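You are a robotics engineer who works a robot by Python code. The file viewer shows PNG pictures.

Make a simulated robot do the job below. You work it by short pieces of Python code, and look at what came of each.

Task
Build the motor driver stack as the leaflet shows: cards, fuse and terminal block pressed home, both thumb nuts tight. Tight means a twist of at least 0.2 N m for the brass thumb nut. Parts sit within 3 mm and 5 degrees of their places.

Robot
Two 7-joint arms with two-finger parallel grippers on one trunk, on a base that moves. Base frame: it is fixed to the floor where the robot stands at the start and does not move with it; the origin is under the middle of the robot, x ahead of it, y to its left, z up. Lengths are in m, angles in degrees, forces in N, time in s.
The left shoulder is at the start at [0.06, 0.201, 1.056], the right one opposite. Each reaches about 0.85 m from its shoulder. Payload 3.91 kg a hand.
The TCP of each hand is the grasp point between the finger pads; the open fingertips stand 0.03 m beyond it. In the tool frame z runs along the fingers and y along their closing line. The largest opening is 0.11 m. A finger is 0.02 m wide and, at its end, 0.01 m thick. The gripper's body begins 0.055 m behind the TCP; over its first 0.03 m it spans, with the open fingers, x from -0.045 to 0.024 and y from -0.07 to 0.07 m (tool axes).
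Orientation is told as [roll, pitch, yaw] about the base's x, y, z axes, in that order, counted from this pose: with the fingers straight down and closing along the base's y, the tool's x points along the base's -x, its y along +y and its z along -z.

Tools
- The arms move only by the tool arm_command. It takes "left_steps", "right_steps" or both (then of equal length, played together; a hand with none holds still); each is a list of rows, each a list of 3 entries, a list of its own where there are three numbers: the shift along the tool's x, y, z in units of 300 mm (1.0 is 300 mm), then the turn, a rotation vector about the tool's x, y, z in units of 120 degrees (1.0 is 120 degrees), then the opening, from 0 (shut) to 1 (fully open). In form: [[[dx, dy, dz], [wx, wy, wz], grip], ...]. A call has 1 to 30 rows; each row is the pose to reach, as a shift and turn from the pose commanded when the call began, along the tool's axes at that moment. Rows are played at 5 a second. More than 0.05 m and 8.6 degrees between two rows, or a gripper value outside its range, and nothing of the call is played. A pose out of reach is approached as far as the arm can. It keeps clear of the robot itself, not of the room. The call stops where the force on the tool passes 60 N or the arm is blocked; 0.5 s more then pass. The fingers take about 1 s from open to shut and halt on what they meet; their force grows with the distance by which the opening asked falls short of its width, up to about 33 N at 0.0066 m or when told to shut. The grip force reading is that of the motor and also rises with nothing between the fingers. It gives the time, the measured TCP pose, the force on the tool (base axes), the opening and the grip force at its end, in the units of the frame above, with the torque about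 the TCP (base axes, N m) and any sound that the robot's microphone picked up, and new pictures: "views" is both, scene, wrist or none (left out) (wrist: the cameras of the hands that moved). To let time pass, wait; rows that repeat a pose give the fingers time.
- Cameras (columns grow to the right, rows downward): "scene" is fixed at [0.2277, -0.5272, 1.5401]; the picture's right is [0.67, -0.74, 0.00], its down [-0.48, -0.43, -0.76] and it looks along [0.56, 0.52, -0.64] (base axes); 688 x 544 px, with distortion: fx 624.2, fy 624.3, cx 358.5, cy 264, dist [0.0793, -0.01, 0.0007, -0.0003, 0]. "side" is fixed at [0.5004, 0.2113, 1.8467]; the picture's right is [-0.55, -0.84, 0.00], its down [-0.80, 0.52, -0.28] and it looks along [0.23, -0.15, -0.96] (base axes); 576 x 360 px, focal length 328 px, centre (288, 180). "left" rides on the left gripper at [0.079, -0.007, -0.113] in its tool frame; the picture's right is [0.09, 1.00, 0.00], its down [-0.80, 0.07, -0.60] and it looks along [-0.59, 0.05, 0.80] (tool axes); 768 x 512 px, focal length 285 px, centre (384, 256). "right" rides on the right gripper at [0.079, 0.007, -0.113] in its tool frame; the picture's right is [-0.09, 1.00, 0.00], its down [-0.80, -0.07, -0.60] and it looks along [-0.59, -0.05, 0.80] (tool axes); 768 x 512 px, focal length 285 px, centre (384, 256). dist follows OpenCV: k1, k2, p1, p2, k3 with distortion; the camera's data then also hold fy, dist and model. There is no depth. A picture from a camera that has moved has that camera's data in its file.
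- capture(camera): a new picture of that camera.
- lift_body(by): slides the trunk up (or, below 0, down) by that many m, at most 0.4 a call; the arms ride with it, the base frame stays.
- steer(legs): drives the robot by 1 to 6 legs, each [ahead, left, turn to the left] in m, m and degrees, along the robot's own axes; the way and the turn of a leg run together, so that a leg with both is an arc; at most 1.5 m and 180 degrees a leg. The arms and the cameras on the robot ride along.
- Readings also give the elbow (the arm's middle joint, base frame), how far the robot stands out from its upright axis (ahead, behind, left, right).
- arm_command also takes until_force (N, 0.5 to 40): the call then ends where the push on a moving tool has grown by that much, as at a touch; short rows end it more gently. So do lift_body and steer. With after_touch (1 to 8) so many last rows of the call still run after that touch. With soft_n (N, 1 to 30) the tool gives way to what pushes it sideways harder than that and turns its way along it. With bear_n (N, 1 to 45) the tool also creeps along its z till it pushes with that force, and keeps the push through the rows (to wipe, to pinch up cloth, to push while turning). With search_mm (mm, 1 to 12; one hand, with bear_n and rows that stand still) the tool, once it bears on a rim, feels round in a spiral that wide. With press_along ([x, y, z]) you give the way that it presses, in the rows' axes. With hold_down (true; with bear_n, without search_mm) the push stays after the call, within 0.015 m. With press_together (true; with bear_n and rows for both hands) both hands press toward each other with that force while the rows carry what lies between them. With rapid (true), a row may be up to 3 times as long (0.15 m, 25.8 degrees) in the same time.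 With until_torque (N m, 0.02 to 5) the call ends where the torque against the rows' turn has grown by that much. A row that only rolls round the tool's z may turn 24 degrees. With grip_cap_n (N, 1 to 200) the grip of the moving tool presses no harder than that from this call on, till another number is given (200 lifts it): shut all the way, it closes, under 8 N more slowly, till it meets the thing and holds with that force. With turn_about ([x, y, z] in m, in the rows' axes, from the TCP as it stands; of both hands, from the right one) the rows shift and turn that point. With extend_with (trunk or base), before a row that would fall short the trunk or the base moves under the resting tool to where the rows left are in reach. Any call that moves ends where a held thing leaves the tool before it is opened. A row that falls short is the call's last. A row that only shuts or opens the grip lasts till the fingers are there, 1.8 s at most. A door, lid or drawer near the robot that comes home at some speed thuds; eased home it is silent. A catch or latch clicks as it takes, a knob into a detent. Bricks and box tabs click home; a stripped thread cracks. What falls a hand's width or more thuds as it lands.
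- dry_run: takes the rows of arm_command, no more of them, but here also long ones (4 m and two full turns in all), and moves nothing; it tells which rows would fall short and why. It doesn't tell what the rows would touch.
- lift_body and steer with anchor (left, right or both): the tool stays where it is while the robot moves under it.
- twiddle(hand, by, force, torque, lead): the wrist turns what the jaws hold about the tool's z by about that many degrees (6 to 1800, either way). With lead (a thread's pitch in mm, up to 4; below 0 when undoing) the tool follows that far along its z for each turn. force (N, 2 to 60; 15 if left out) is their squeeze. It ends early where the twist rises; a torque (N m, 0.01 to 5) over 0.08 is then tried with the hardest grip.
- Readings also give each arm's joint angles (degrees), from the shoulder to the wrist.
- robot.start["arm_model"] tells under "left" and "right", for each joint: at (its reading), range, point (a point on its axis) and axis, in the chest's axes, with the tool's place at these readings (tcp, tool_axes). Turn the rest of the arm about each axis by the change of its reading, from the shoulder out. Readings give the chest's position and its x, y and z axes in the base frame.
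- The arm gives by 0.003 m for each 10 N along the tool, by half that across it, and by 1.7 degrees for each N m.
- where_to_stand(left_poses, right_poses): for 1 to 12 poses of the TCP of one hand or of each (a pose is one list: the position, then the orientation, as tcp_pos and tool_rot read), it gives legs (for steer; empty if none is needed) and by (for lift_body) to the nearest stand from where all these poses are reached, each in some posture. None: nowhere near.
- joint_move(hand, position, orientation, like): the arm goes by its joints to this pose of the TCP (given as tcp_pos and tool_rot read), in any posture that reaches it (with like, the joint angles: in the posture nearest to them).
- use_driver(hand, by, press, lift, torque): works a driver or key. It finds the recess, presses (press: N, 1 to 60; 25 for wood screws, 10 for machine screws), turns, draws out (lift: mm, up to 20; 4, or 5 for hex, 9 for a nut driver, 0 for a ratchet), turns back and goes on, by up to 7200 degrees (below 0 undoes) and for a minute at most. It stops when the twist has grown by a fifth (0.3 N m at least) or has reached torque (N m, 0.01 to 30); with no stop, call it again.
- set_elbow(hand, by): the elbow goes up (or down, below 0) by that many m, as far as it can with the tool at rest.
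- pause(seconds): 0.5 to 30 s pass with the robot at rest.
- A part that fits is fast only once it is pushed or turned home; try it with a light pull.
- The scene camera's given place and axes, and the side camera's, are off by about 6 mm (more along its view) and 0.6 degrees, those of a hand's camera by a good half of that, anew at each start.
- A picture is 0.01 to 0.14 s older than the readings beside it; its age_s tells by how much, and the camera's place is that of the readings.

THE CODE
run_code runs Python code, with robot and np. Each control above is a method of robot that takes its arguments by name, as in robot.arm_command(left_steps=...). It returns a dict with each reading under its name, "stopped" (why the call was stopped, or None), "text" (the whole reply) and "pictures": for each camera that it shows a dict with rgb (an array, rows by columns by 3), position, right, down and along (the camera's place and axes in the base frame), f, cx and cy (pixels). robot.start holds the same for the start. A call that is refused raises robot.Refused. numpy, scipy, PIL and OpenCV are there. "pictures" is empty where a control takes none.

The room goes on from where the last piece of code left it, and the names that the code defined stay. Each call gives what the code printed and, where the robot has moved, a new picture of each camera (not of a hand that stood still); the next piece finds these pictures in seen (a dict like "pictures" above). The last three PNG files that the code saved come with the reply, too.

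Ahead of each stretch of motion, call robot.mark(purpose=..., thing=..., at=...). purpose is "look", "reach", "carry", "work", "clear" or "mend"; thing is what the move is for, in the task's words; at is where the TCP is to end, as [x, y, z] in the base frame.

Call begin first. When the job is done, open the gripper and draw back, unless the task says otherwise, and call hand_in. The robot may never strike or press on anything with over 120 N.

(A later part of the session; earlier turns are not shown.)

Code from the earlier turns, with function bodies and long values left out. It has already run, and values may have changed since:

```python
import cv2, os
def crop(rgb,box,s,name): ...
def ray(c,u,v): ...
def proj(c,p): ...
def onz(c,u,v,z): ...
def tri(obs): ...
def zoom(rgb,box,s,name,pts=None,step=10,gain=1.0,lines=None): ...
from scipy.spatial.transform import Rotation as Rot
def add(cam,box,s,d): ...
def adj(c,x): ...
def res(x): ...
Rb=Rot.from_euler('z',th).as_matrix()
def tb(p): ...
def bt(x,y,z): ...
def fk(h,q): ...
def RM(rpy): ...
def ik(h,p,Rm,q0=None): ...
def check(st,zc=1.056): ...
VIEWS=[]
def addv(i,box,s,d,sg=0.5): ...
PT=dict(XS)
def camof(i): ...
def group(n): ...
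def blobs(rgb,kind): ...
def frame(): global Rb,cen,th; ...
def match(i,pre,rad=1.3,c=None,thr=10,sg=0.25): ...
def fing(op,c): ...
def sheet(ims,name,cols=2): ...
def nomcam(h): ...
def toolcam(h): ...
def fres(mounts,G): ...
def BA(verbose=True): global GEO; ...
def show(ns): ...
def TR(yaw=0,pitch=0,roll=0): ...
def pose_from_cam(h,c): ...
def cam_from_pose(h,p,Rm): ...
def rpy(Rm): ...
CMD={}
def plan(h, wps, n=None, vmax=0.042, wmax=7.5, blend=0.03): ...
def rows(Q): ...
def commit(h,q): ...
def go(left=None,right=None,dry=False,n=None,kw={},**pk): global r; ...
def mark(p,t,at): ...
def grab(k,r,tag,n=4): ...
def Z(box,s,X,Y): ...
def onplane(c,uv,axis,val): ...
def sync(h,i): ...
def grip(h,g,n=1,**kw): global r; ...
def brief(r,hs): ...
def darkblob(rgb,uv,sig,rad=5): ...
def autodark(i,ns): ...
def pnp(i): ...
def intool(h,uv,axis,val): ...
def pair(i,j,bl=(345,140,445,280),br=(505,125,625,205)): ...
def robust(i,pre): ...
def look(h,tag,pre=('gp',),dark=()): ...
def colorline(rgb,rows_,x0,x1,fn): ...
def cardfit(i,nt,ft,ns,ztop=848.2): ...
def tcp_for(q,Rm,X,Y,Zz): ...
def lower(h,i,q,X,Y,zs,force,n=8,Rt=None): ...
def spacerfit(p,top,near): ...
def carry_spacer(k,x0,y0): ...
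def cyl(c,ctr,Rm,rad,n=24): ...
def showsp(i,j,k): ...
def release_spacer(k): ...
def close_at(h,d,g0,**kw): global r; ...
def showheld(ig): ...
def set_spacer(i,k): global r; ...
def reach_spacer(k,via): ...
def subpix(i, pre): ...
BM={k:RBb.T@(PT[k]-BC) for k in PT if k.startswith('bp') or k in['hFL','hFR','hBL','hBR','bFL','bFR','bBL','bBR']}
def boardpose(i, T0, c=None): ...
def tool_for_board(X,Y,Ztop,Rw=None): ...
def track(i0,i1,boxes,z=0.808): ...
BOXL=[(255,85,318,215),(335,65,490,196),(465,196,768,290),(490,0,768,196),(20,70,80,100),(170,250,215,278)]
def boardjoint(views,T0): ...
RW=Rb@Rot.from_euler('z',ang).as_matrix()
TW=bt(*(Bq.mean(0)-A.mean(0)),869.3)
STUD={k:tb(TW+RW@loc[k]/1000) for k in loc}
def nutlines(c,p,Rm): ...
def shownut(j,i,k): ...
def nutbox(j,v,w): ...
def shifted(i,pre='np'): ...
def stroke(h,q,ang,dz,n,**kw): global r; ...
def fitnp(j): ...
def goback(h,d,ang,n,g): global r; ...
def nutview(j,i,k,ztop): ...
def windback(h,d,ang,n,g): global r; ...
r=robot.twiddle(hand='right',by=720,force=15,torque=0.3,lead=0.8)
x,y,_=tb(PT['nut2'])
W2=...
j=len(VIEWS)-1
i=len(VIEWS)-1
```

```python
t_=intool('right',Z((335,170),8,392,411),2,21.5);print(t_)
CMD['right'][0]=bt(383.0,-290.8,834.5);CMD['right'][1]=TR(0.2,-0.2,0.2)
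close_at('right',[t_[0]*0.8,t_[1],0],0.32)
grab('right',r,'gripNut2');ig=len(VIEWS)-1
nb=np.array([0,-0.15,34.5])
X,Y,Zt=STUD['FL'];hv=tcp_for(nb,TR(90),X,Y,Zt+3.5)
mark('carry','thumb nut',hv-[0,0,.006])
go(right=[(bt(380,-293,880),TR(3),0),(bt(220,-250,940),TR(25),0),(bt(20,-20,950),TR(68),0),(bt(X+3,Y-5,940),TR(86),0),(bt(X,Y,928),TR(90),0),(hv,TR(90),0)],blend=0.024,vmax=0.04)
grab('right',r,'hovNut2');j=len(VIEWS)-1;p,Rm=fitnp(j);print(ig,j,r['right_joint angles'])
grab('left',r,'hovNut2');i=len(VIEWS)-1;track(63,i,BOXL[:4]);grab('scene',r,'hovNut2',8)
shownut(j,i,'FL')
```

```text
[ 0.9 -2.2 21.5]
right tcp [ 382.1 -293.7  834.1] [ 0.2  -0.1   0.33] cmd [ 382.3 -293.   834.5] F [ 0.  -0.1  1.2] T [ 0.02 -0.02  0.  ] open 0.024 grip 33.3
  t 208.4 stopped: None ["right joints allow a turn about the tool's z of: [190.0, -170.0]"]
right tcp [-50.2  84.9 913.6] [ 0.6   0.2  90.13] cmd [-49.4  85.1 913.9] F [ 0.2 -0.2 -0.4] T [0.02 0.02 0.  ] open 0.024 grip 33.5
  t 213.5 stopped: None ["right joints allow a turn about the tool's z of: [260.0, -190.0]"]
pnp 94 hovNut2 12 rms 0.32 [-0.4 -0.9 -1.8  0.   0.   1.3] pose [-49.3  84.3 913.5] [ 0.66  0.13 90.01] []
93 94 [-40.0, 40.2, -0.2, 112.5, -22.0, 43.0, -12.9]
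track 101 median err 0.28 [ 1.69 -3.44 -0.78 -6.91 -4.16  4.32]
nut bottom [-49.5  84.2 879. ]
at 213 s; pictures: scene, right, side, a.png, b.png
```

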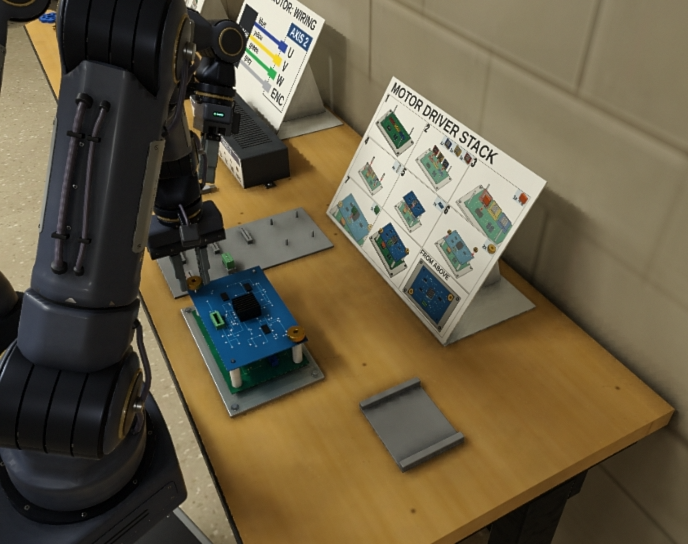

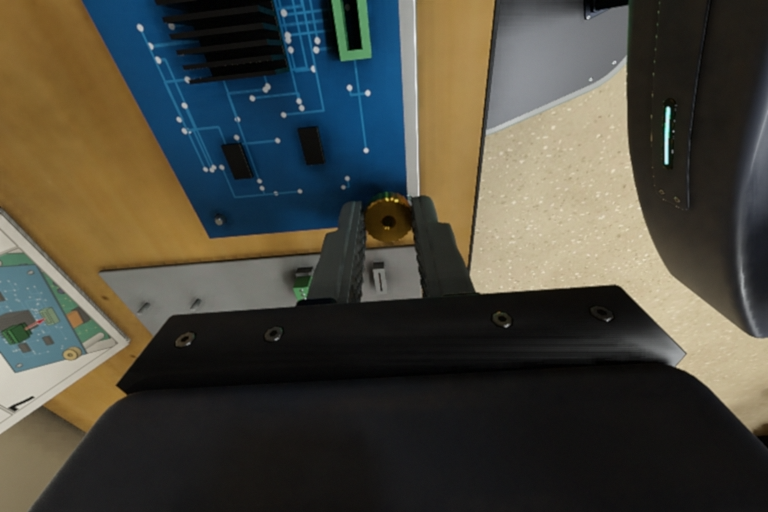

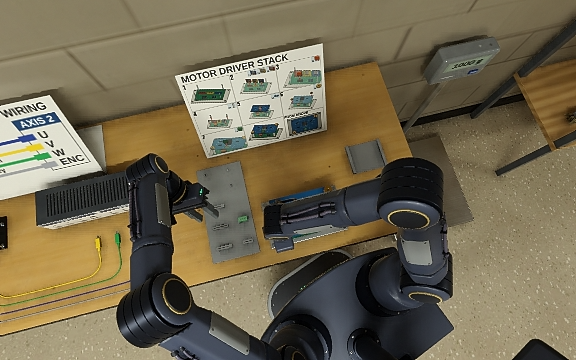

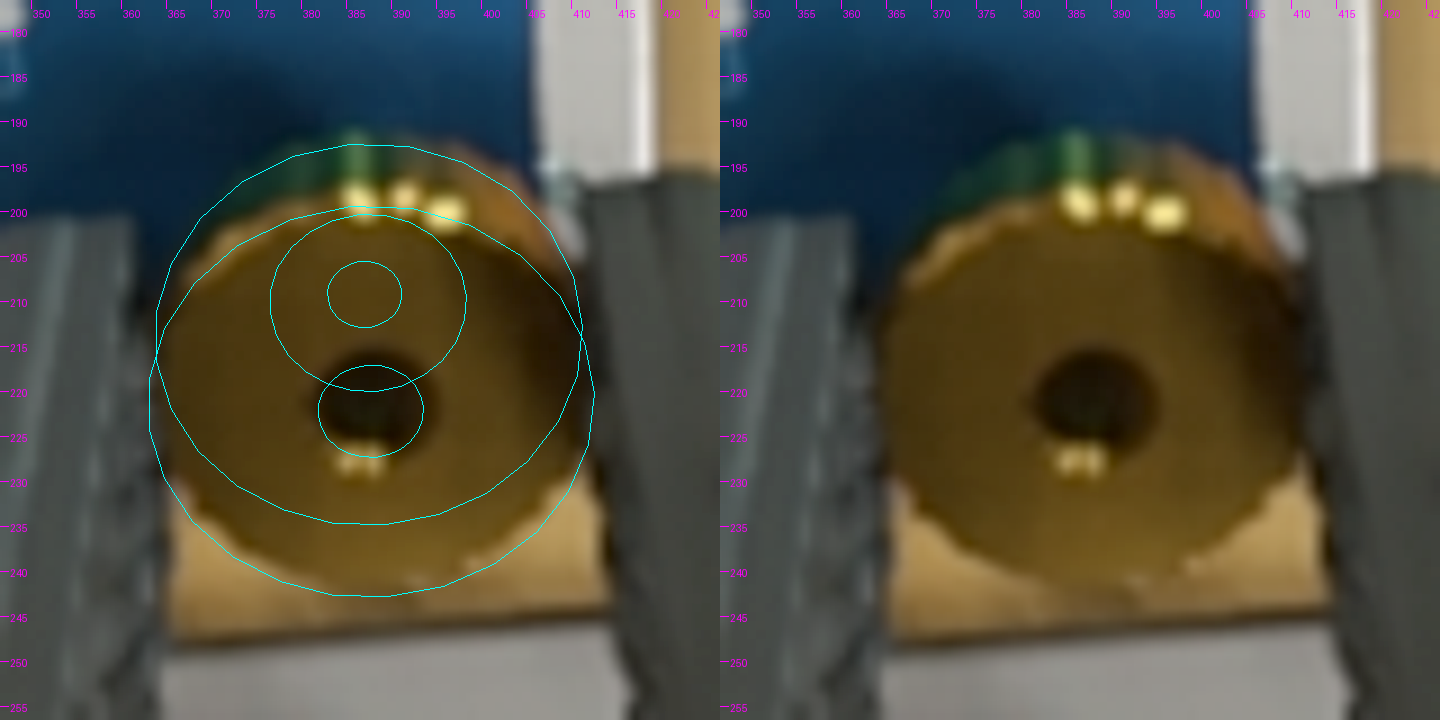

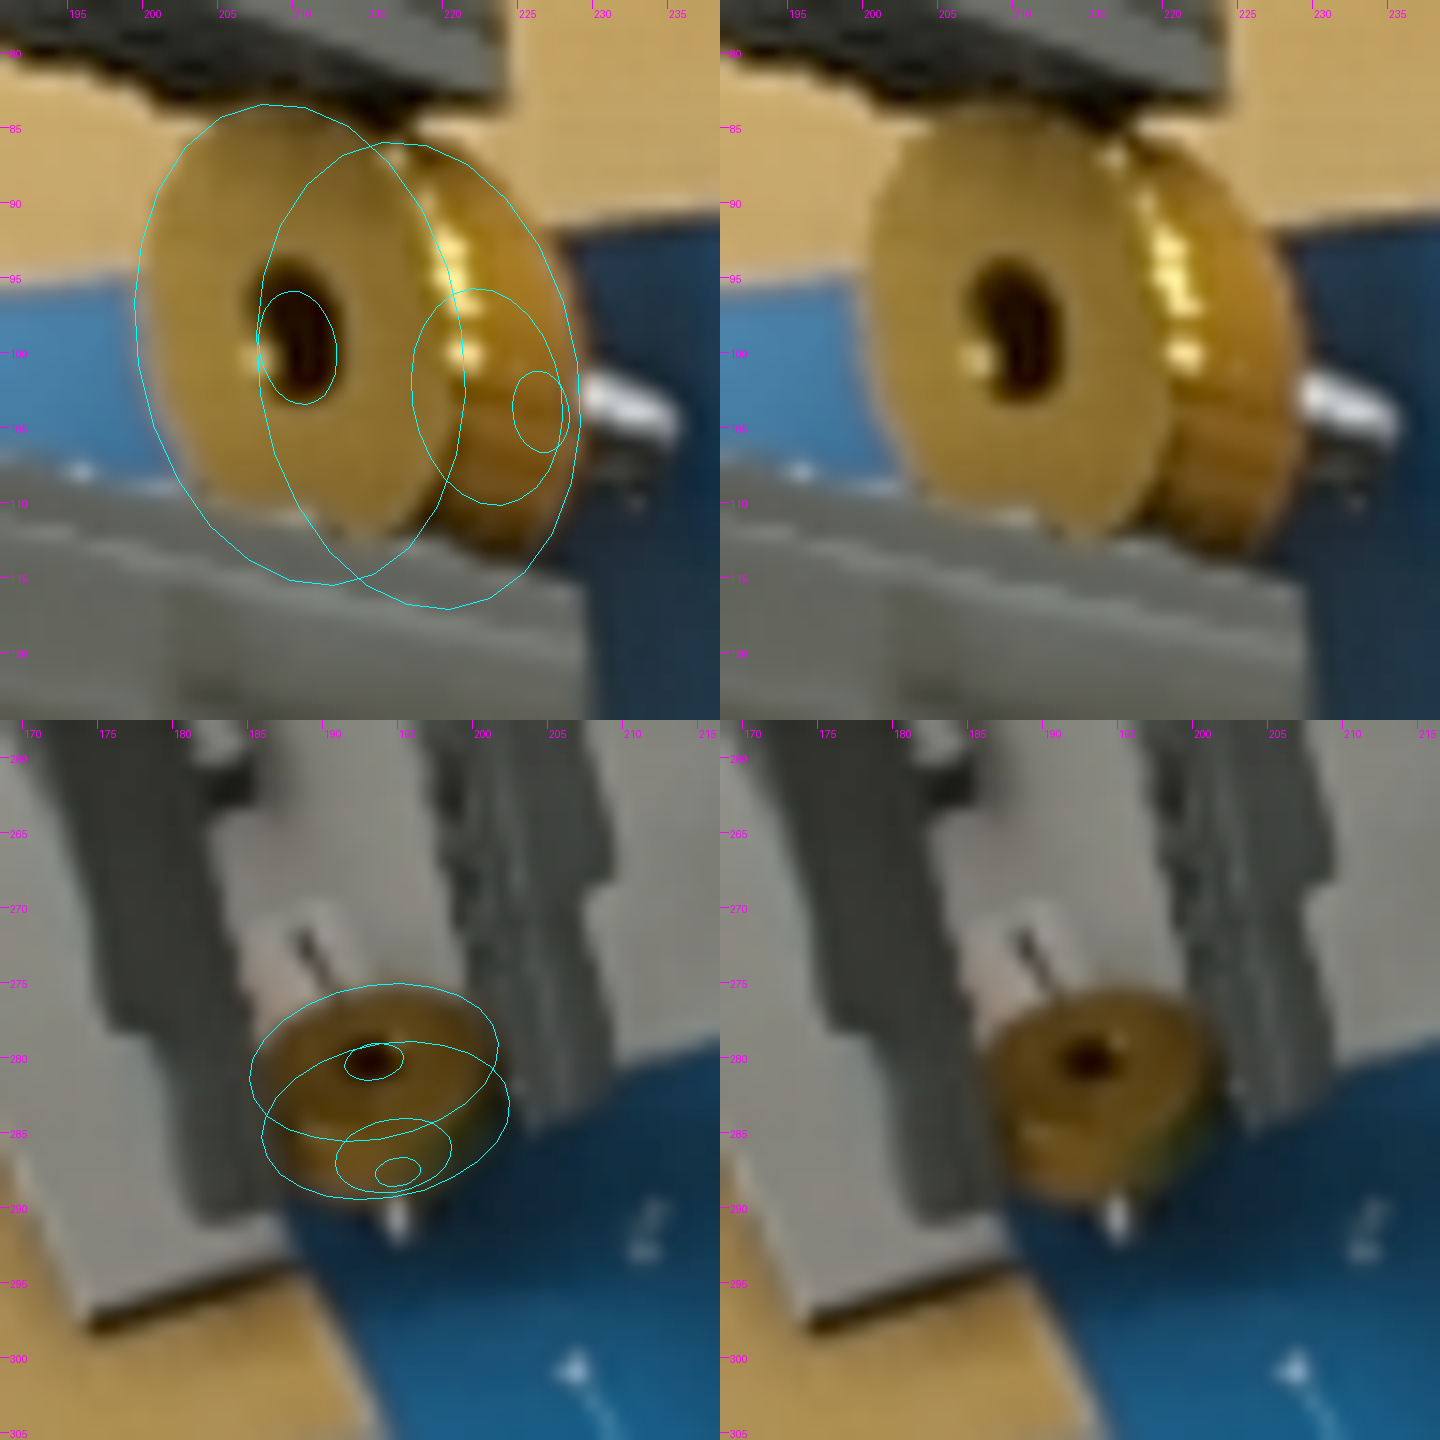

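```python
TJ=boardjoint([95,96],(TW,RW))
def setnp(T):
    for k in[k for k in PT if k.startswith('bp')]: PT['np'+k[2:]]=T[0]+T[1]@BM[k]
yaw_=Rot.from_matrix(Rb.T@TJ[1]).as_euler('xyz')[2]
TW2=np.r_[TJ[0][:2],0.8693];RW2=Rb@Rot.from_euler('z',yaw_).as_matrix();setnp((TW2,RW2))
p,Rm=fitnp(94)
o=[(94,(347+(372+.5)/9-.5,177+(409+.5)/9-.5)),(95,(191+(293+.5)/15-.5,77+(335+.5)/15-.5)),(96,(169+(370+.5)/15-.5,258+(342+.5)/15-.5))]
q,e=tri([(camof(94),*o[0][1]),(shifted(95),*o[1][1]),(shifted(96),*o[2][1])]);print(tb(q),e,Rm.T@(q-p)*1000,intool('right',o[0][1],2,21.4))
sheet([zoom(VIEWS[94]['rgb'],(200,200,245,245),14,None,gain=1.3,step=5,lines=[cyl(camof(94),PT['stBL'],np.eye(3),1.8)]),zoom(VIEWS[95]['rgb'],(105,180,150,225),14,None,gain=1.3,step=5,lines=[cyl(camof(95),bt(48.9,-84.9,882.4),np.eye(3),12.4)]),zoom(VIEWS[96]['rgb'],(273,310,318,355),14,None,gain=1.3,step=5,lines=[cyl(camof(96),bt(48.9,-84.9,882.4),np.eye(3),12.4)])],'a.png',3)
```

```text
board pads 20 rms 0.18
board pads 23 rms 0.19
joint [  0.1  -0.1 869.5] [-0.   -0.15  0.1 ] rms 0.22
pnp 94 hovNut2 13 rms 0.41 [ 0.1 -0.2 -2.3  1.8  0.6 -0.4] pose [-49.8  84.4 914.2] [ 0.64  0.23 90.12] []
shift 95 20 [0.1085 0.1703]
shift 96 24 [-0.1238  0.078 ]
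[-49.9  84.3 892.3] [array([-0.1, -0.2]), array([ 0.1, -0.1]), array([ 0. , -0.1])] [ 0.0095 -0.1118 21.9553] [ 0.2 -0.1 21.4]
at 213 s; pictures: a.png
```

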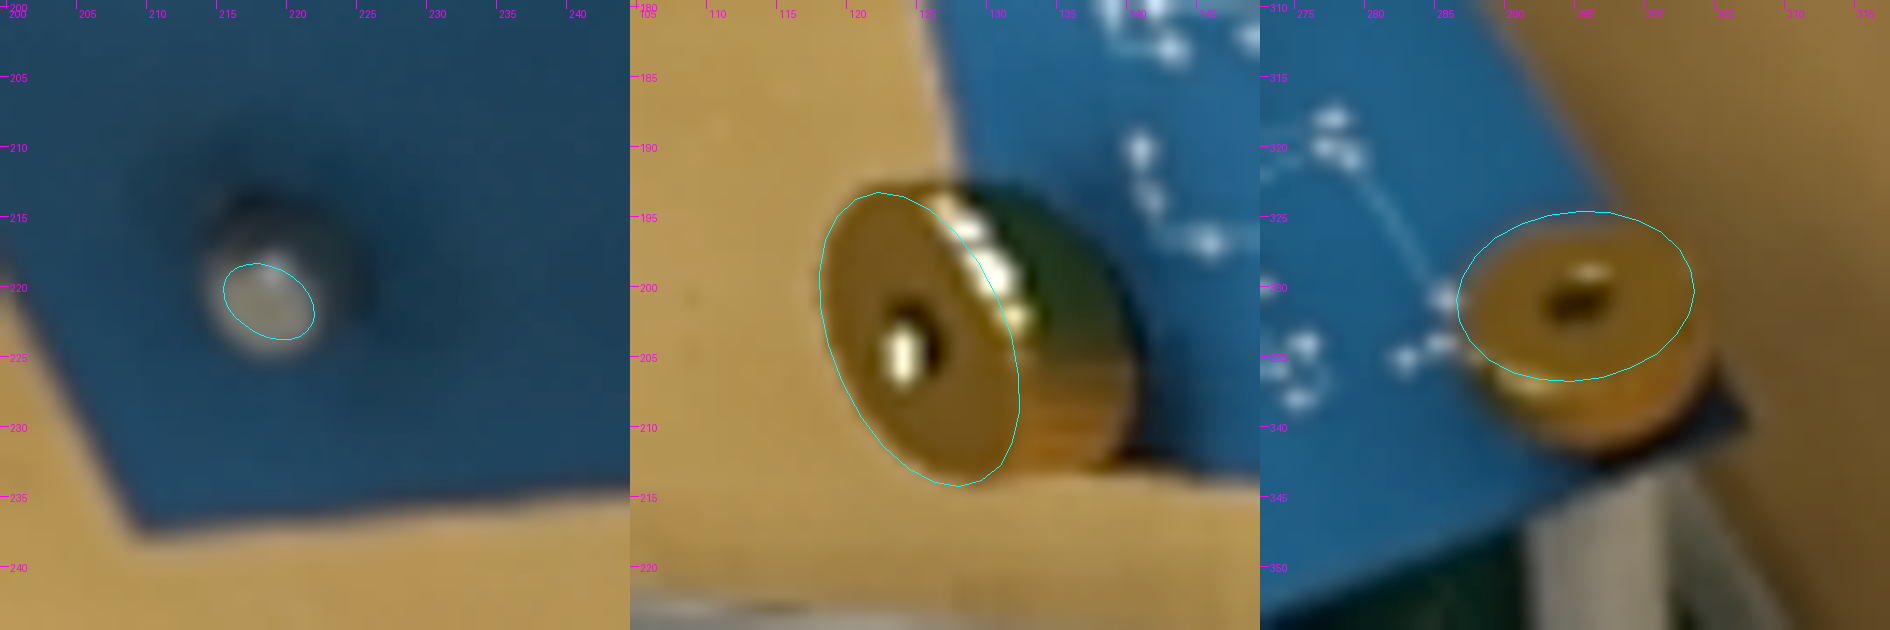

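```python
nb=np.array([0.05,-0.1,35.0]);STUD['FL'][:2]=[-49.2,84.9]
X,Y,Zt=STUD['FL']
lower('right',94,nb,X,Y,(Zt+1.2,Zt-4.5),3,n=7,Rt=TR(90,0.1,0.25))
grab('right',r,'touchNut2');j=len(VIEWS)-1;p,Rm=fitnp(j);print(j,'nut bottom',tb(p+Rm@nb/1000))
grab('left',r,'touchNut2');i=len(VIEWS)-1;track(63,i,BOXL[:4]);grab('scene',r,'touchNut2',8)
shownut(j,i,'FL');os.remove('a.png')
print(robot.dry_run(right_steps=[[[0,0,0],[0,0,20*k/120],0] for k in range(1,13)])['text'])
```

```text
right tcp [-48.4  84.8 910.6] [ 0.    0.   90.03] cmd [-49.1  85.  906.4] F [-0.4 -0.1 -0.6] T [0.01 0.03 0.01] open 0.024 grip 33.1
  t 215.1 stopped: stopped in row 6 (right hand): the force on the tool changed by as much as was asked; the commanded pose now lies on the row's line, as far along as the tool got ["right joints allow a turn about the tool's z of: [260.0, -190.0]", "stopped in row 6 (right hand): the force on the tool changed by as much as was asked; the commanded pose now lies on the row's line, as far along as the tool got"]
pnp 97 touchNut2 13 rms 0.46 [ 2.5 -1.2  1.1  2.1  2.2 -0.1] pose [-49.6  85.4 907.6] [ 0.12  0.17 90.03] []
97 nut bottom [-49.6  85.3 872.6]
track 98 median err 0.29 [ 1.91 -3.3  -0.63 -6.62 -3.98  4.31]
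nut bottom [-49.6  85.3 872.6]
every row is in reach
at 215 s; pictures: scene, right, side, b.png
```

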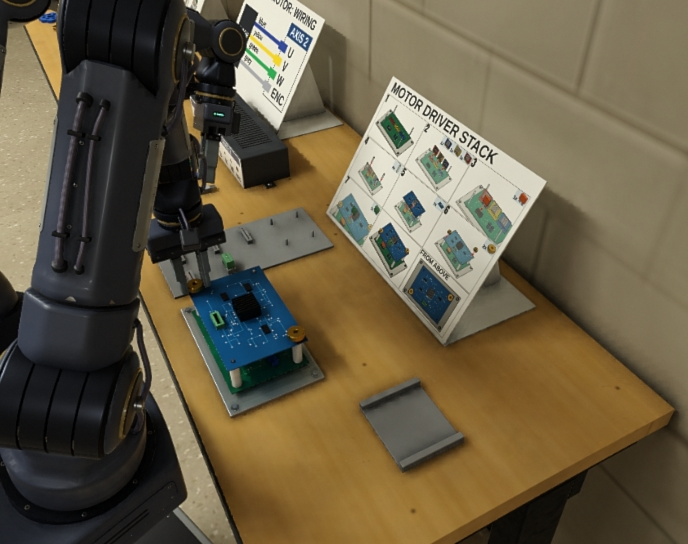

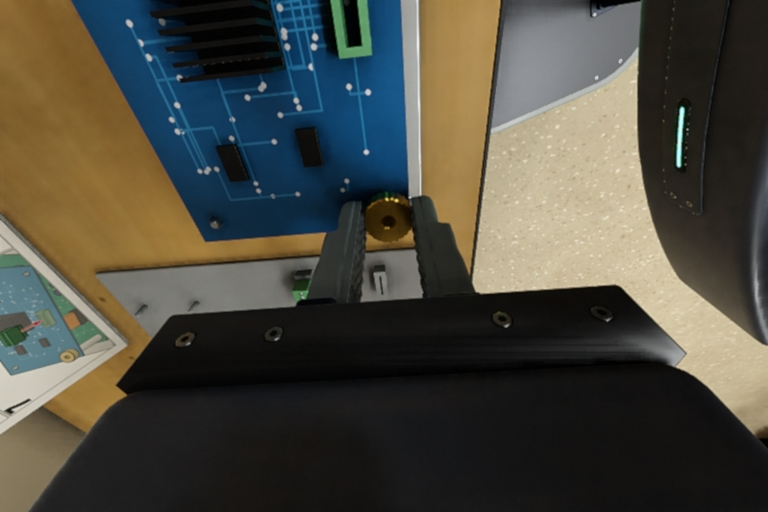

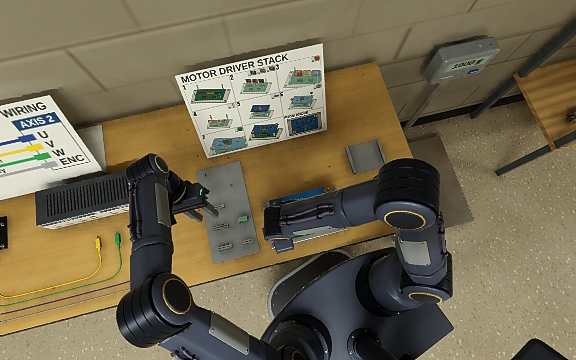

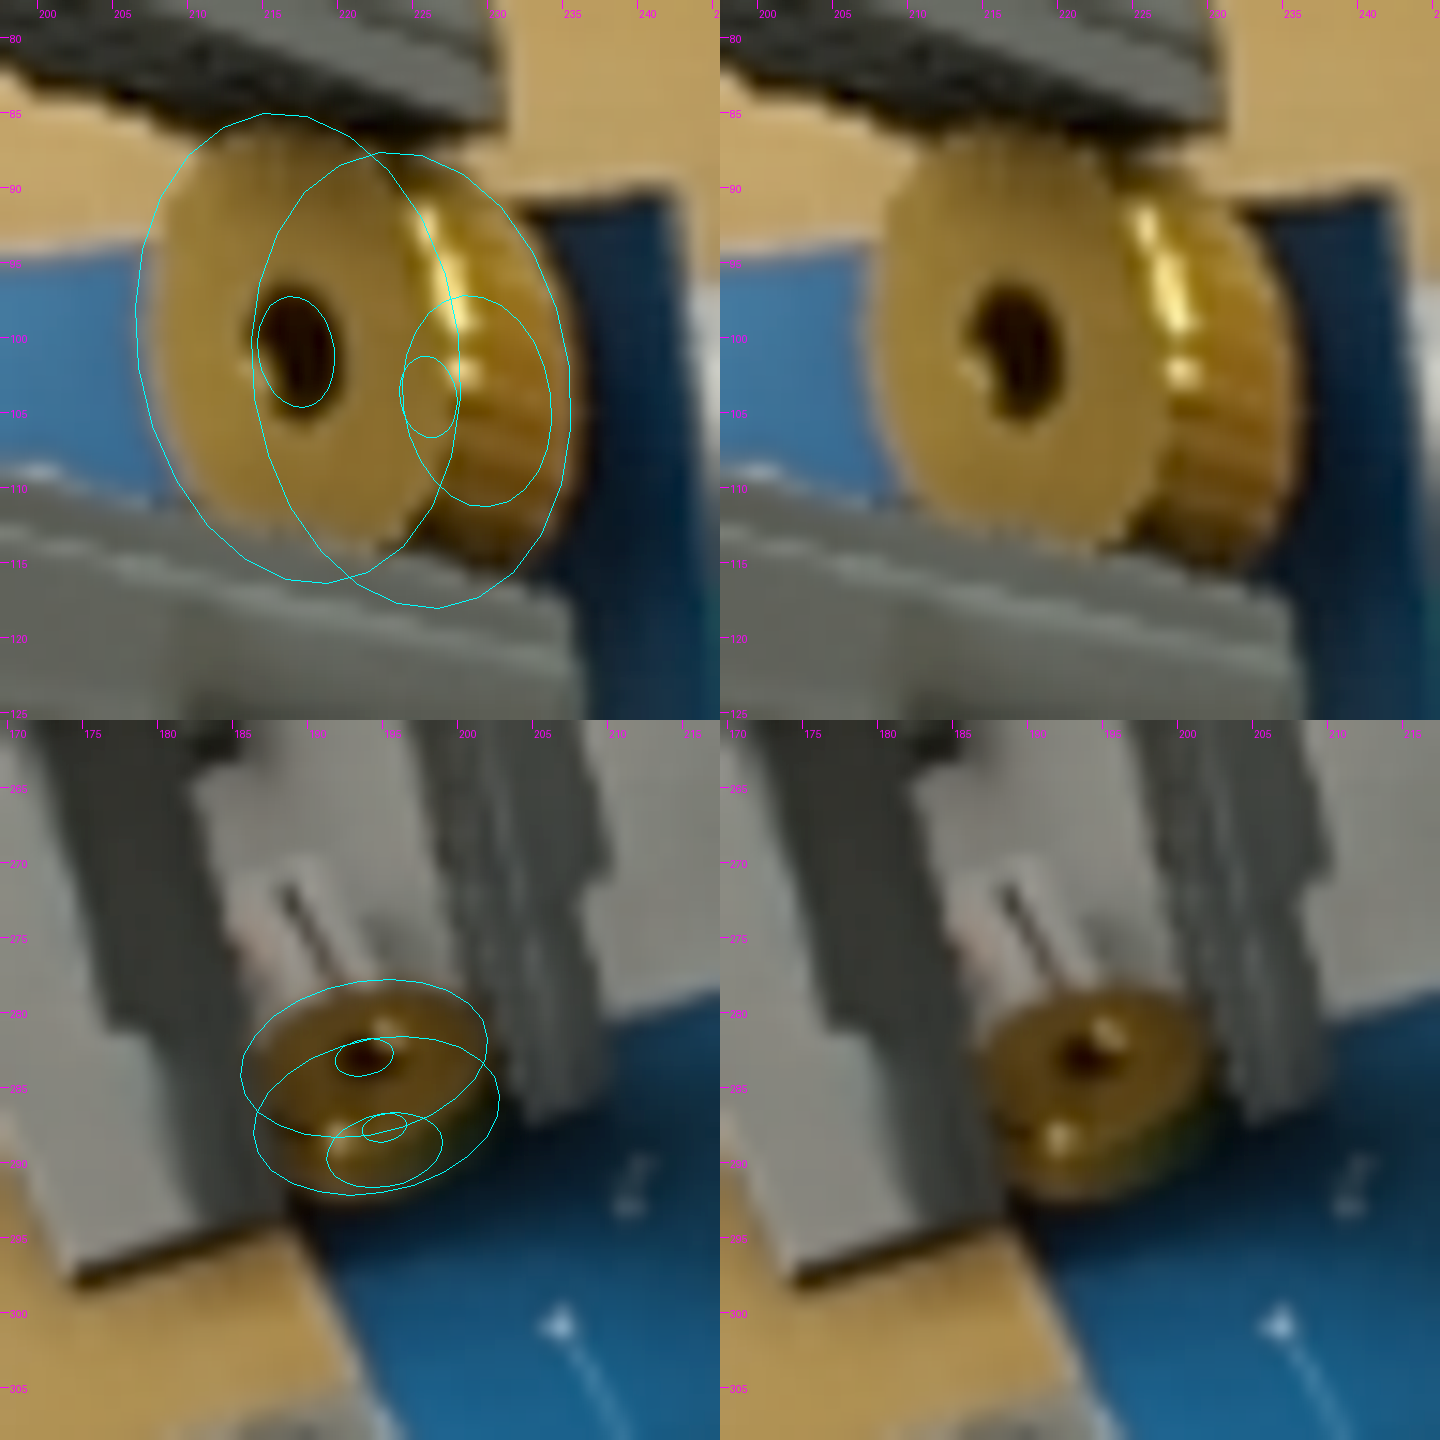

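```python
CMD['right'][0]=p;CMD['right'][1]=Rm
mark('work','thumb nut',p-[0,0,.004])
for k in range(3):
    if k: grip('right',0)
    stroke('right',[0,0,35],220,(lambda s:1.2+0.5*s) if k==0 else (lambda s:0.5*s),10,until_torque=0.12)
    if r['stopped'] or np.linalg.norm(r['right_contact_force'])>12: break
    goback('right',[0,0,0.7 if k==0 else 0],220,10,0.3)
print(r['right_joint angles'])
grab('right',r,'run2');j=len(VIEWS)-1;p,Rm=fitnp(j)
grab('left',r,'run2');i=len(VIEWS)-1;track(63,i,BOXL[:4]);grab('scene',r,'run2',8);print(j,i)
nutview(j,i,'FL',884.2)
```

```text
right tcp [-49.6  85.5 907.9] [   0.     -0.1  -130.17] cmd [-49.6  85.4 905.9] F [-4.2 -4.3 -5.5] T [-0.09  0.11  0.02] open 0.0239 grip 32.9
  t 217.5 stopped: None ["right joints allow a turn about the tool's z of: [40.0, -360.0]"]
[-80.0, 57.0, -53.7, 112.9, 38.2, 46.9, 155.5]
right tcp [-47.2  86.4 909.5] [-0.2  -0.1  90.03] cmd [-49.6  85.4 906.6] F [ 0.4 -0.1  0.1] T [-0.01  0.01 -0.01] open 0.0328 grip 0.0
  t 221.6 stopped: None ["right joints allow a turn about the tool's z of: [260.0, -190.0]"]
right tcp [-49.7  85.9 909.7] [-0.1   0.   90.13] cmd [-49.6  85.4 906.6] F [-2.2 -0.1  1.9] T [ 0.01  0.06 -0.01] open 0.0237 grip 32.9
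  t 222.3 stopped: None ["right joints allow a turn about the tool's z of: [260.0, -190.0]"]
right tcp [-49.9  85.3 908.1] [   0.     -0.3  -130.57] cmd [-49.6  85.4 906.1] F [-6.2 -4.4  1.3] T [-0.15  0.03  0.05] open 0.0237 grip 33.2
  t 224.8 stopped: None ["right joints allow a turn about the tool's z of: [40.0, -360.0]"]
[-80.1, 57.1, -54.0, 112.7, 38.3, 47.5, 155.7]
right tcp [-48.4  86.2 907. ] [-0.2  -0.2  90.23] cmd [-49.6  85.4 906.1] F [ 0.4 -0.5 -0.8] T [ 0.01  0.   -0.01] open 0.0327 grip 0.1
  t 228.5 stopped: None ["right joints allow a turn about the tool's z of: [260.0, -190.0]"]
right tcp [-50.1  86.5 908.7] [ 0.   -0.1  89.83] cmd [-49.6  85.4 906.1] F [-3.6  0.2  0.2] T [0.01 0.08 0.  ] open 0.0237 grip 33.3
  t 229.2 stopped: None ["right joints allow a turn about the tool's z of: [260.0, -190.0]"]
right tcp [-50.   85.4 907.2] [   0.1    -0.2  -130.67] cmd [-49.6  85.4 905.6] F [-3.4 -5.7  0.9] T [-0.07  0.15  0.02] open 0.0237 grip 33.3
  t 231.7 stopped: None ["right joints allow a turn about the tool's z of: [40.0, -360.0]"]
[-80.3, 57.4, -54.2, 112.8, 38.6, 47.3, 155.7]
right tcp [-49.8  85.8 908.9] [-0.4   0.   90.03] cmd [-49.6  85.4 905.6] F [-0.7  0.1 -0.7] T [-0.01 -0.04 -0.06] open 0.0328 grip 0.0
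  t 235.2 stopped: None ["right joints allow a turn about the tool's z of: [260.0, -190.0]"]
[-39.9, 40.8, 0.1, 113.0, -23.9, 41.6, -10.9]
pnp 100 run2 12 rms 0.24 [ 0.1 -0.6 -0.2 -0.5  0.  -0.9] pose [-48.5  85.2 907.4] [-0.37 -0.01 90.01] []
track 97 median err 0.24 [ 1.13 -2.18 -0.2  -3.29 -2.46  3.5 ]
100 101
at 235 s; pictures: scene, right, side, a.png
```

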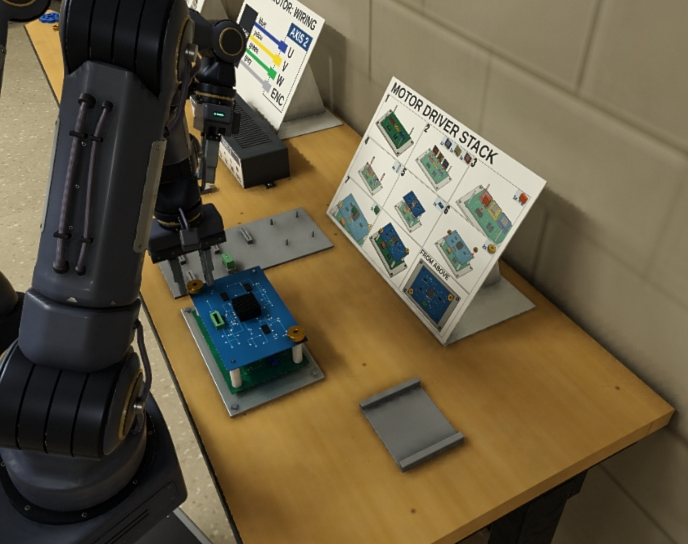

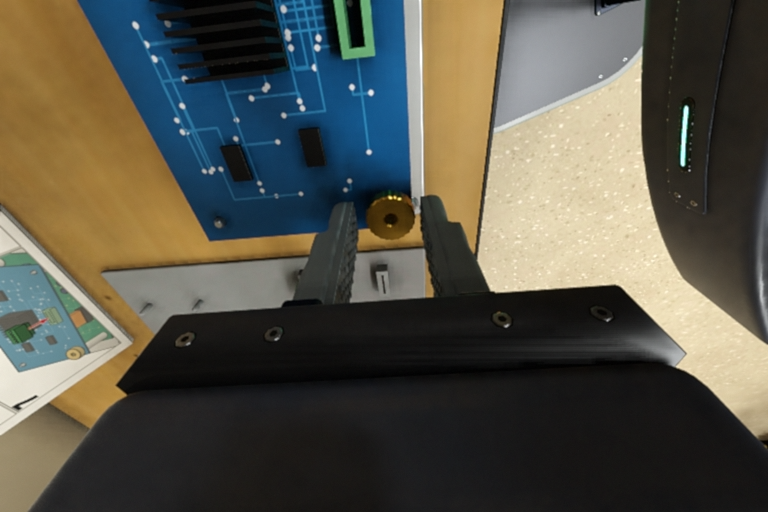

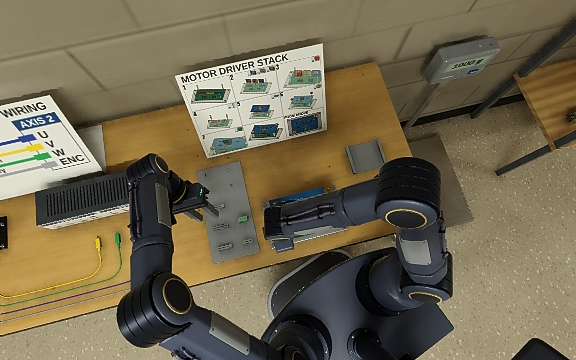

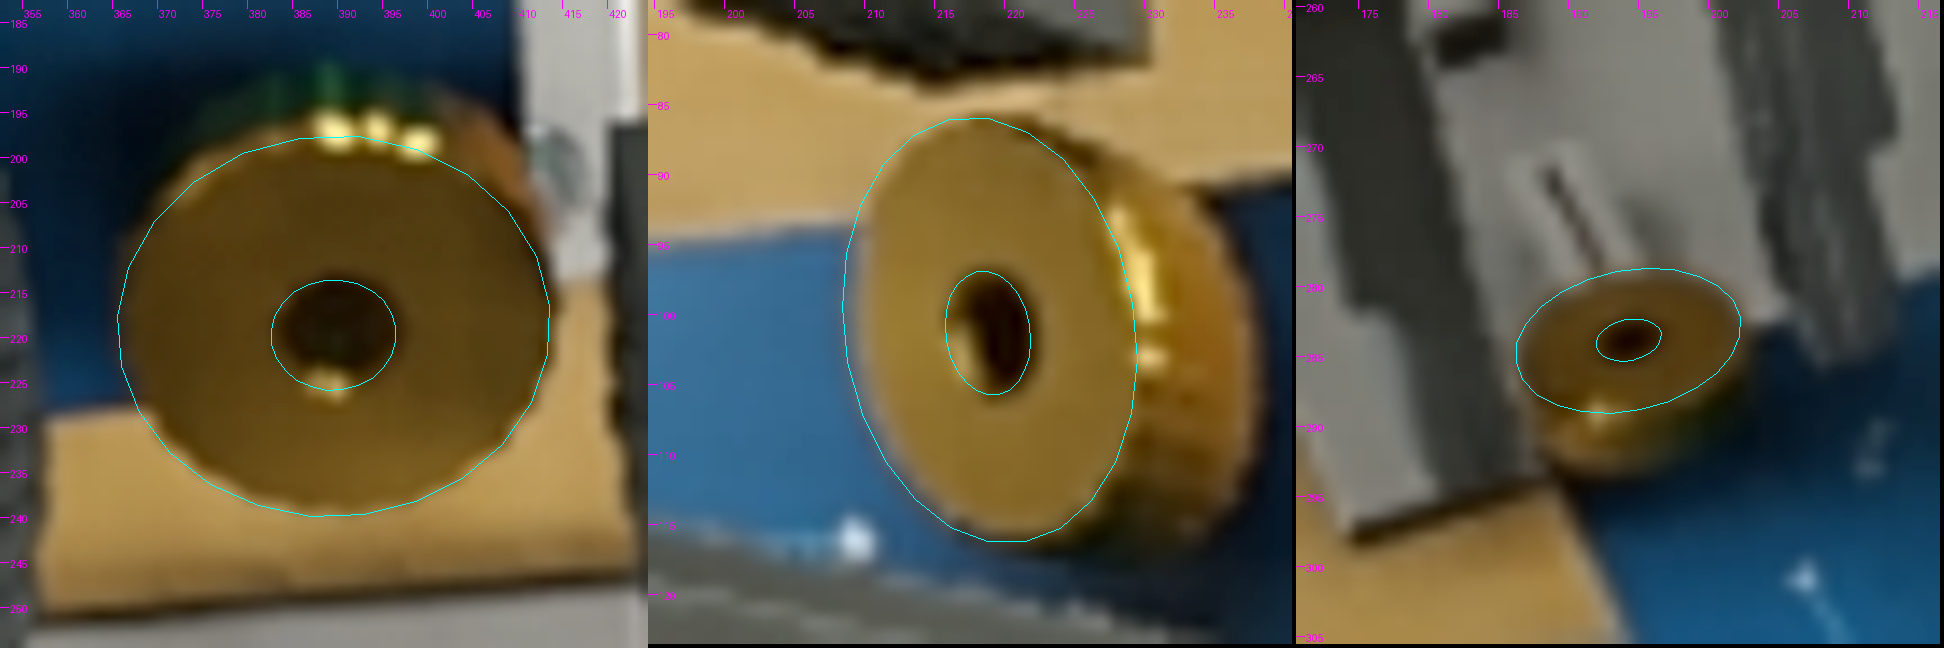

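```python
CMD['right'][0]=p;CMD['right'][1]=Rm
d=Rm.T@(Rb@np.array([-0.7,-0.5,-1.8])/1000);Q=np.array([np.r_[d,0,0,0,0.27]])
r=robot.arm_command(right_steps=rows(Q));commit('right',Q[-1])
r=robot.twiddle(hand='right',by=1400,force=15,torque=0.3,lead=0.8)
brief(r,['right','left']);print(r['right_joint angles'],tb(r['right_elbow']))
grab('right',r,'tw3');j=len(VIEWS)-1;p,Rm=fitnp(j)
grab('left',r,'tw3');i=len(VIEWS)-1;track(63,i,BOXL[:4]);grab('scene',r,'tw3',8);print(j,i)
nutview(j,i,'FL',882.3)
```

```text
right tcp [-49.   86.3 905.8] [ -0.2    0.2  -39.07] cmd [-49.2  84.7 905.6] F [-0.8 -0.3  0.8] T [ 0.02 -0.02  0.04] open 0.038 grip 0.1
left tcp [ 49.5 277.  975.7] [-22.2   17.9  -12.17] cmd [ 49.9 274.8 975. ] F [ 0.1 -0.1  0.3] T [-0.01 -0.03  0.01] open 0.0409 grip 0.1
  t 308.3 stopped: it turns too hard, or the strokes slip, at about 0.26 N m ['fingers rolled: 989.0', 'strokes: 8', 'stopped: it turns too hard, or the strokes slip, at about 0.26 N m']
[-63.5, 45.5, -30.4, 113.0, 9.2, 39.2, 89.0] [-175.7  -70.6 1354.6]
pnp 103 tw3 7 rms 0.27 [-0.7  0.6 -0.  -0.  -0.  -1.3] pose [-48.8  85.  906.6] [ -0.14   0.28 -39.  ] []
track 99 median err 0.28 [ 1.85 -3.29 -0.68 -6.31 -4.28  4.19]
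103 104
at 308 s; pictures: scene, right, side, a.png
```

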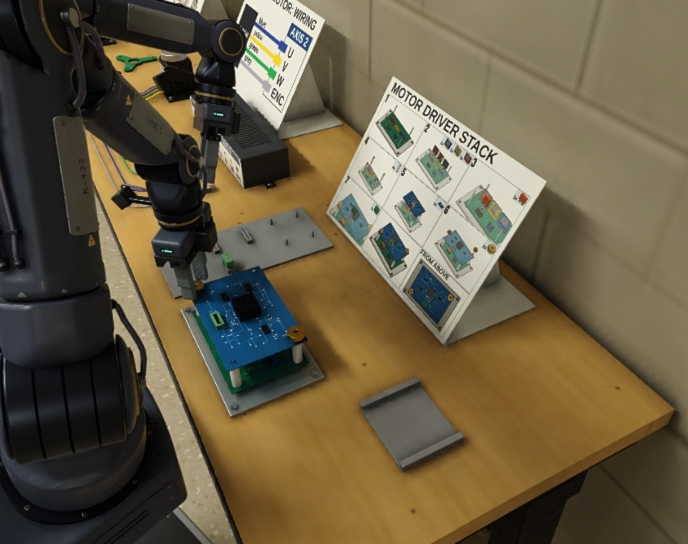

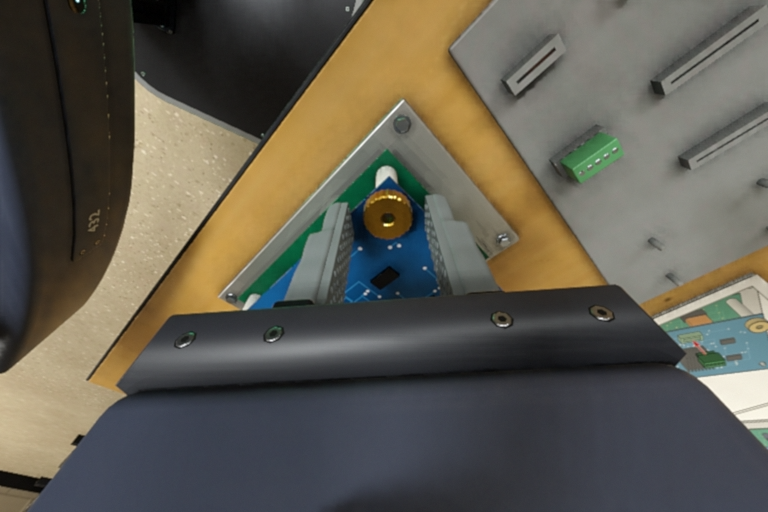

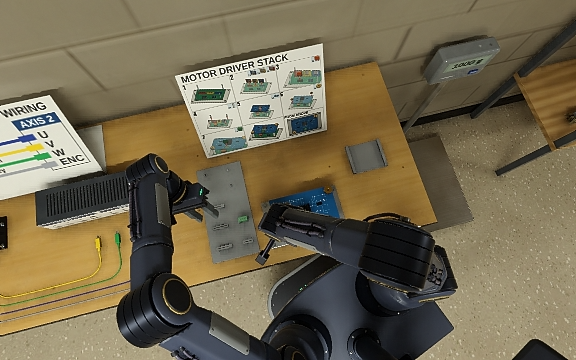

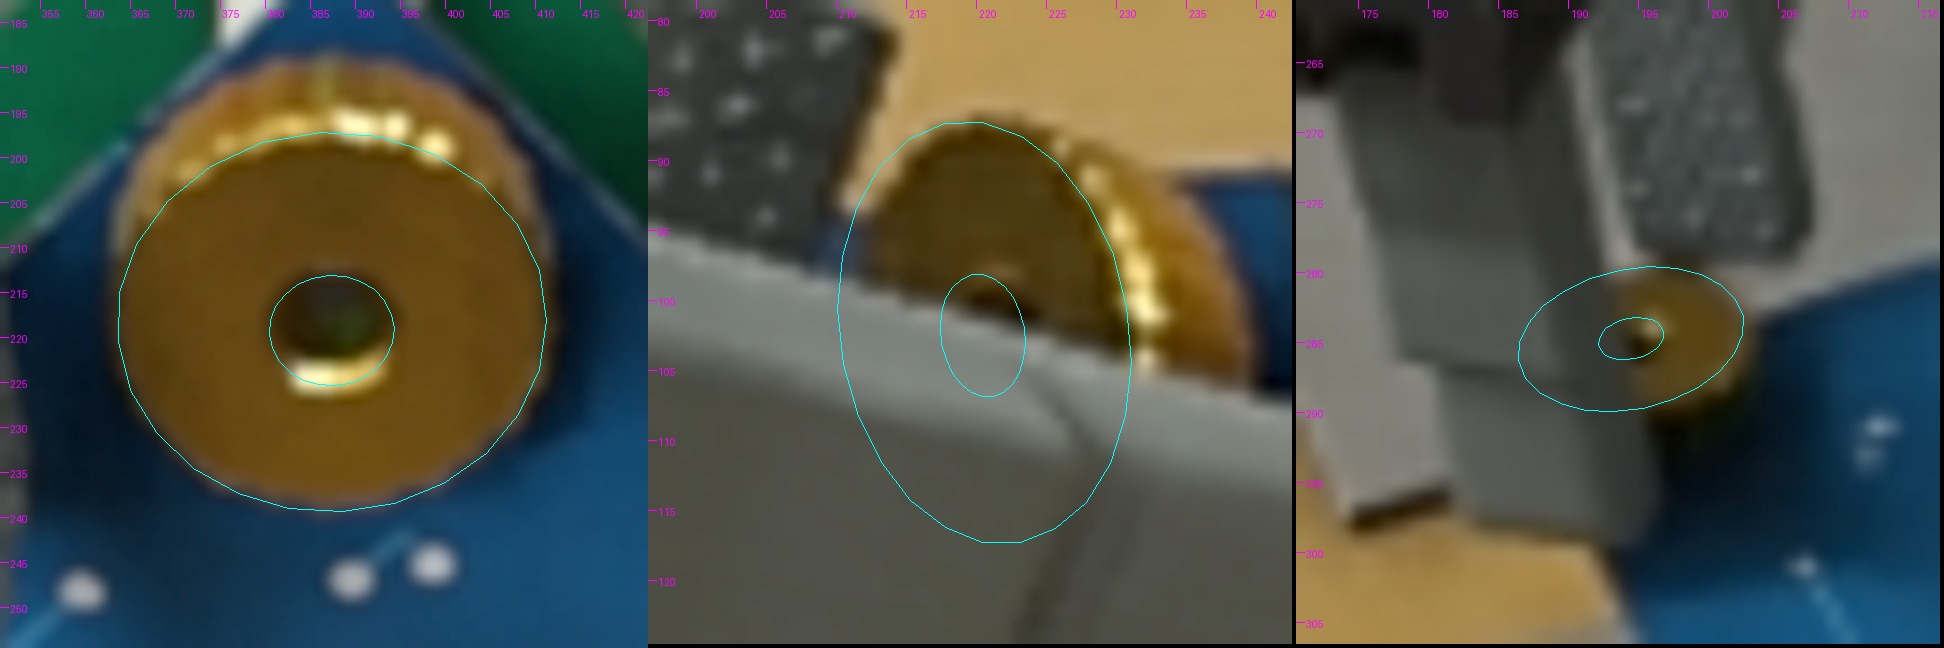

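```python
CMD['right'][0]=p;CMD['right'][1]=Rm
mark('work','thumb nut',p-[0,0,.0025])
t_=intool('right',(387.5,218.6),2,24.4);print(t_)
close_at('right',[t_[0],t_[1],2.5],0.3,grip_cap_n=200)
T0_=r['right_wrist_torque']
r=robot.arm_command(right_steps=[[[0,0,0],[0,0,1.5*k/120],0] for k in range(1,9)],until_torque=0.33);brief(r,['right'])
grab('right',r,'chk');j=len(VIEWS)-1
zoom(VIEWS[j]['rgb'],(350,180,425,255),8,'a.png',gain=1.2,step=5)
```

```text
[ 0.5 -0.2 24.4]
right tcp [-48.8  85.  903.8] [ -0.2    0.2  -39.07] cmd [-49.3  85.2 904.1] F [1.3 3.3 0.4] T [ 0.04 -0.04  0.  ] open 0.0244 grip 32.9
  t 309.2 stopped: None ["right joints allow a turn about the tool's z of: [130.0, -320.0]"]
right tcp [-48.8  85.  903.8] [  0.3    0.2  -50.57] cmd [-49.3  85.2 904.1] F [-0.4 -1.   1.9] T [ 0.04 -0.04  0.33] open 0.0244 grip 32.9
  t 311.9 stopped: None ["right joints allow a turn about the tool's z of: [120.0, -330.0]"]
at 312 s; pictures: scene, right, side, a.png
```

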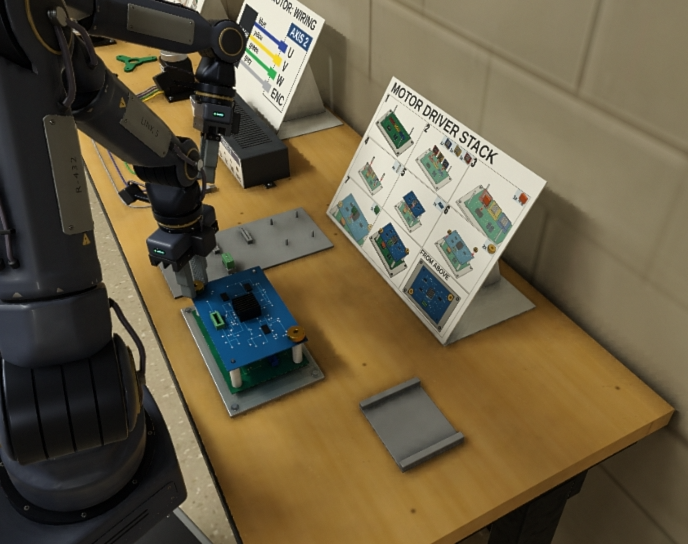

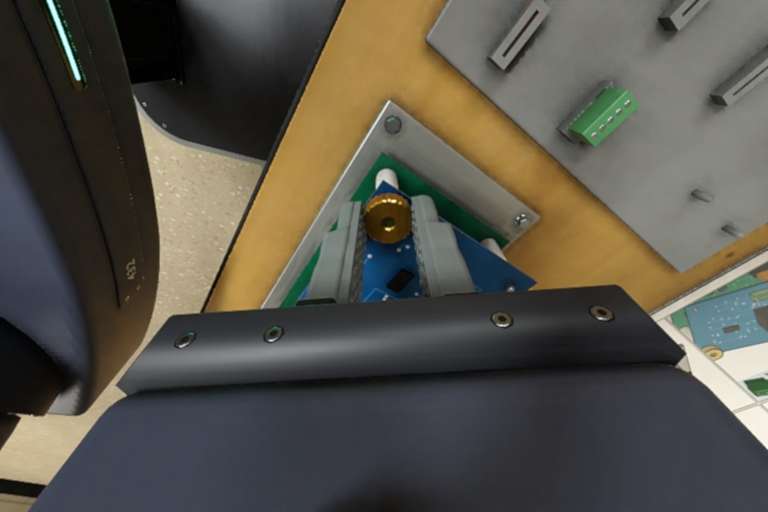

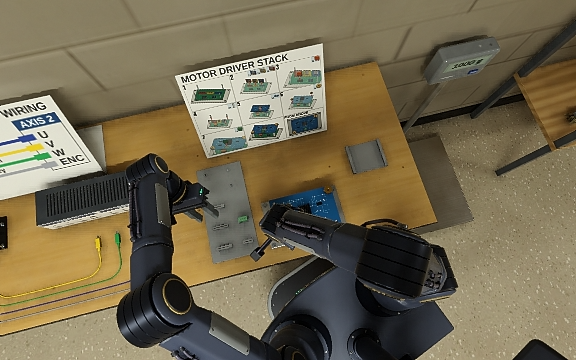

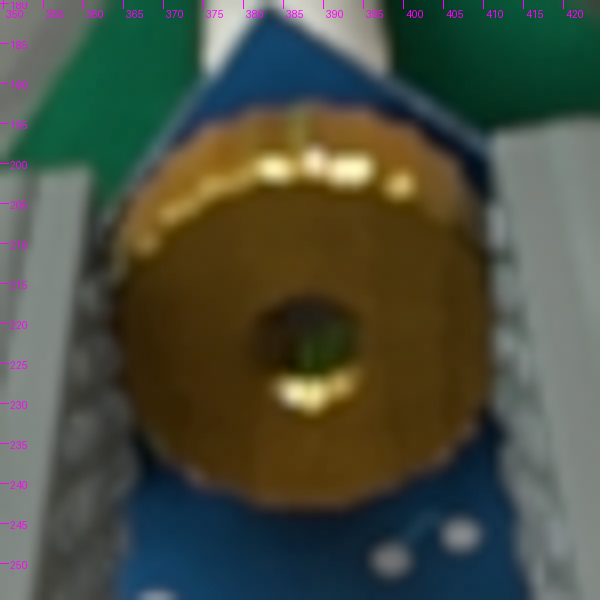

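```python
commit('right',np.r_[0,0,0,0,0,np.radians(12),0])
mark('clear','thumb nut',bt(-49,85,945))
grip('right',0.33)
grab('left',r,'preT');i=len(VIEWS)-1;track(63,i,BOXL[:4]);print(tb(pose_from_cam('left',camof(i))[0]),tb(CMD['left'][0]))
CMD['left'][0]=bt(49.6,276.3,976.0)
QR=plan('right',[(bt(-49,85,950),TR(-45),0.36),(bt(0,-100,985),TR(-12,8,8),0.5),(bt(70,-285,985),TR(12,22,20),0.6)],blend=0.04)
QL=plan('left',[(bt(34.8,195,905),TR(0),0.38),(bt(34.8,189.7,890),TR(0),0.38),(bt(34.8,189.7,848.8),TR(0),0.37)],blend=0.03,vmax=0.034)
hold=np.r_[np.zeros(6),CMD['left'][2]];n=max(len(QR),len(QL)+6)
QL=np.array([hold]*(n-len(QL))+list(QL));QR=np.array(list(QR)+[QR[-1]]*(n-len(QR)));print(n)
print(robot.dry_run(left_steps=rows(QL),right_steps=rows(QR))['text'])
mark('reach','terminal block',bt(34.8,189.7,848.8))
r=robot.arm_command(left_steps=rows(QL),right_steps=rows(QR));commit('left',QL[-1]);commit('right',QR[-1]);brief(r,['left','right'])
grab('left',r,'atT');i=len(VIEWS)-1;grab('right',r,'parkR2');j=i+1;fitnp(j);print(i,j)
zoom(VIEWS[i]['rgb'],(320,160,450,270),9,'a.png',gain=1.2,step=5,pts=proj(camof(i),[PT[k] for k in['tmL','tmC','tmR']]))
```

```text
right tcp [-49.6  86.1 903.3] [  0.1    0.2  -51.17] cmd [-49.3  85.2 904.1] F [-0.6  0.2  0.3] T [0.02 0.02 0.05] open 0.0361 grip 0.1
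  t 312.7 stopped: None ["right joints allow a turn about the tool's z of: [120.0, -330.0]"]
track 96 median err 0.30 [ 1.86 -3.21 -0.58 -6.25 -3.97  4.22]
[ 47.5 276.9 975.6] [ 49.9 274.8 975. ]
14
every row is in reach
left tcp [ 33.7 187.9 849.8] [-0.2  -0.2  -0.27] cmd [ 34.8 189.7 848.8] F [-0.2 -0.3  0. ] T [-0.02 -0.02  0.  ] open 0.0409 grip 0.0
right tcp [  68.8 -285.7  983.7] [20.3  21.8  12.03] cmd [  70. -285.  985.] F [-0.   0.6 -0.7] T [-0.01 -0.    0.02] open 0.0664 grip 0.1
  t 316.8 stopped: None ["left joints allow a turn about the tool's z of: [220.0, -220.0]", "right joints allow a turn about the tool's z of: [250.0, -150.0]"]
pnp 109 parkR2 28 rms 0.17 [-0.7  0.1 -0.3  0.7  0.9 -0.3] pose [  69.1 -286.8  983.4] [20.37 21.94 12.09] []
108 109
at 317 s; pictures: scene, right, left, side, a.png
```

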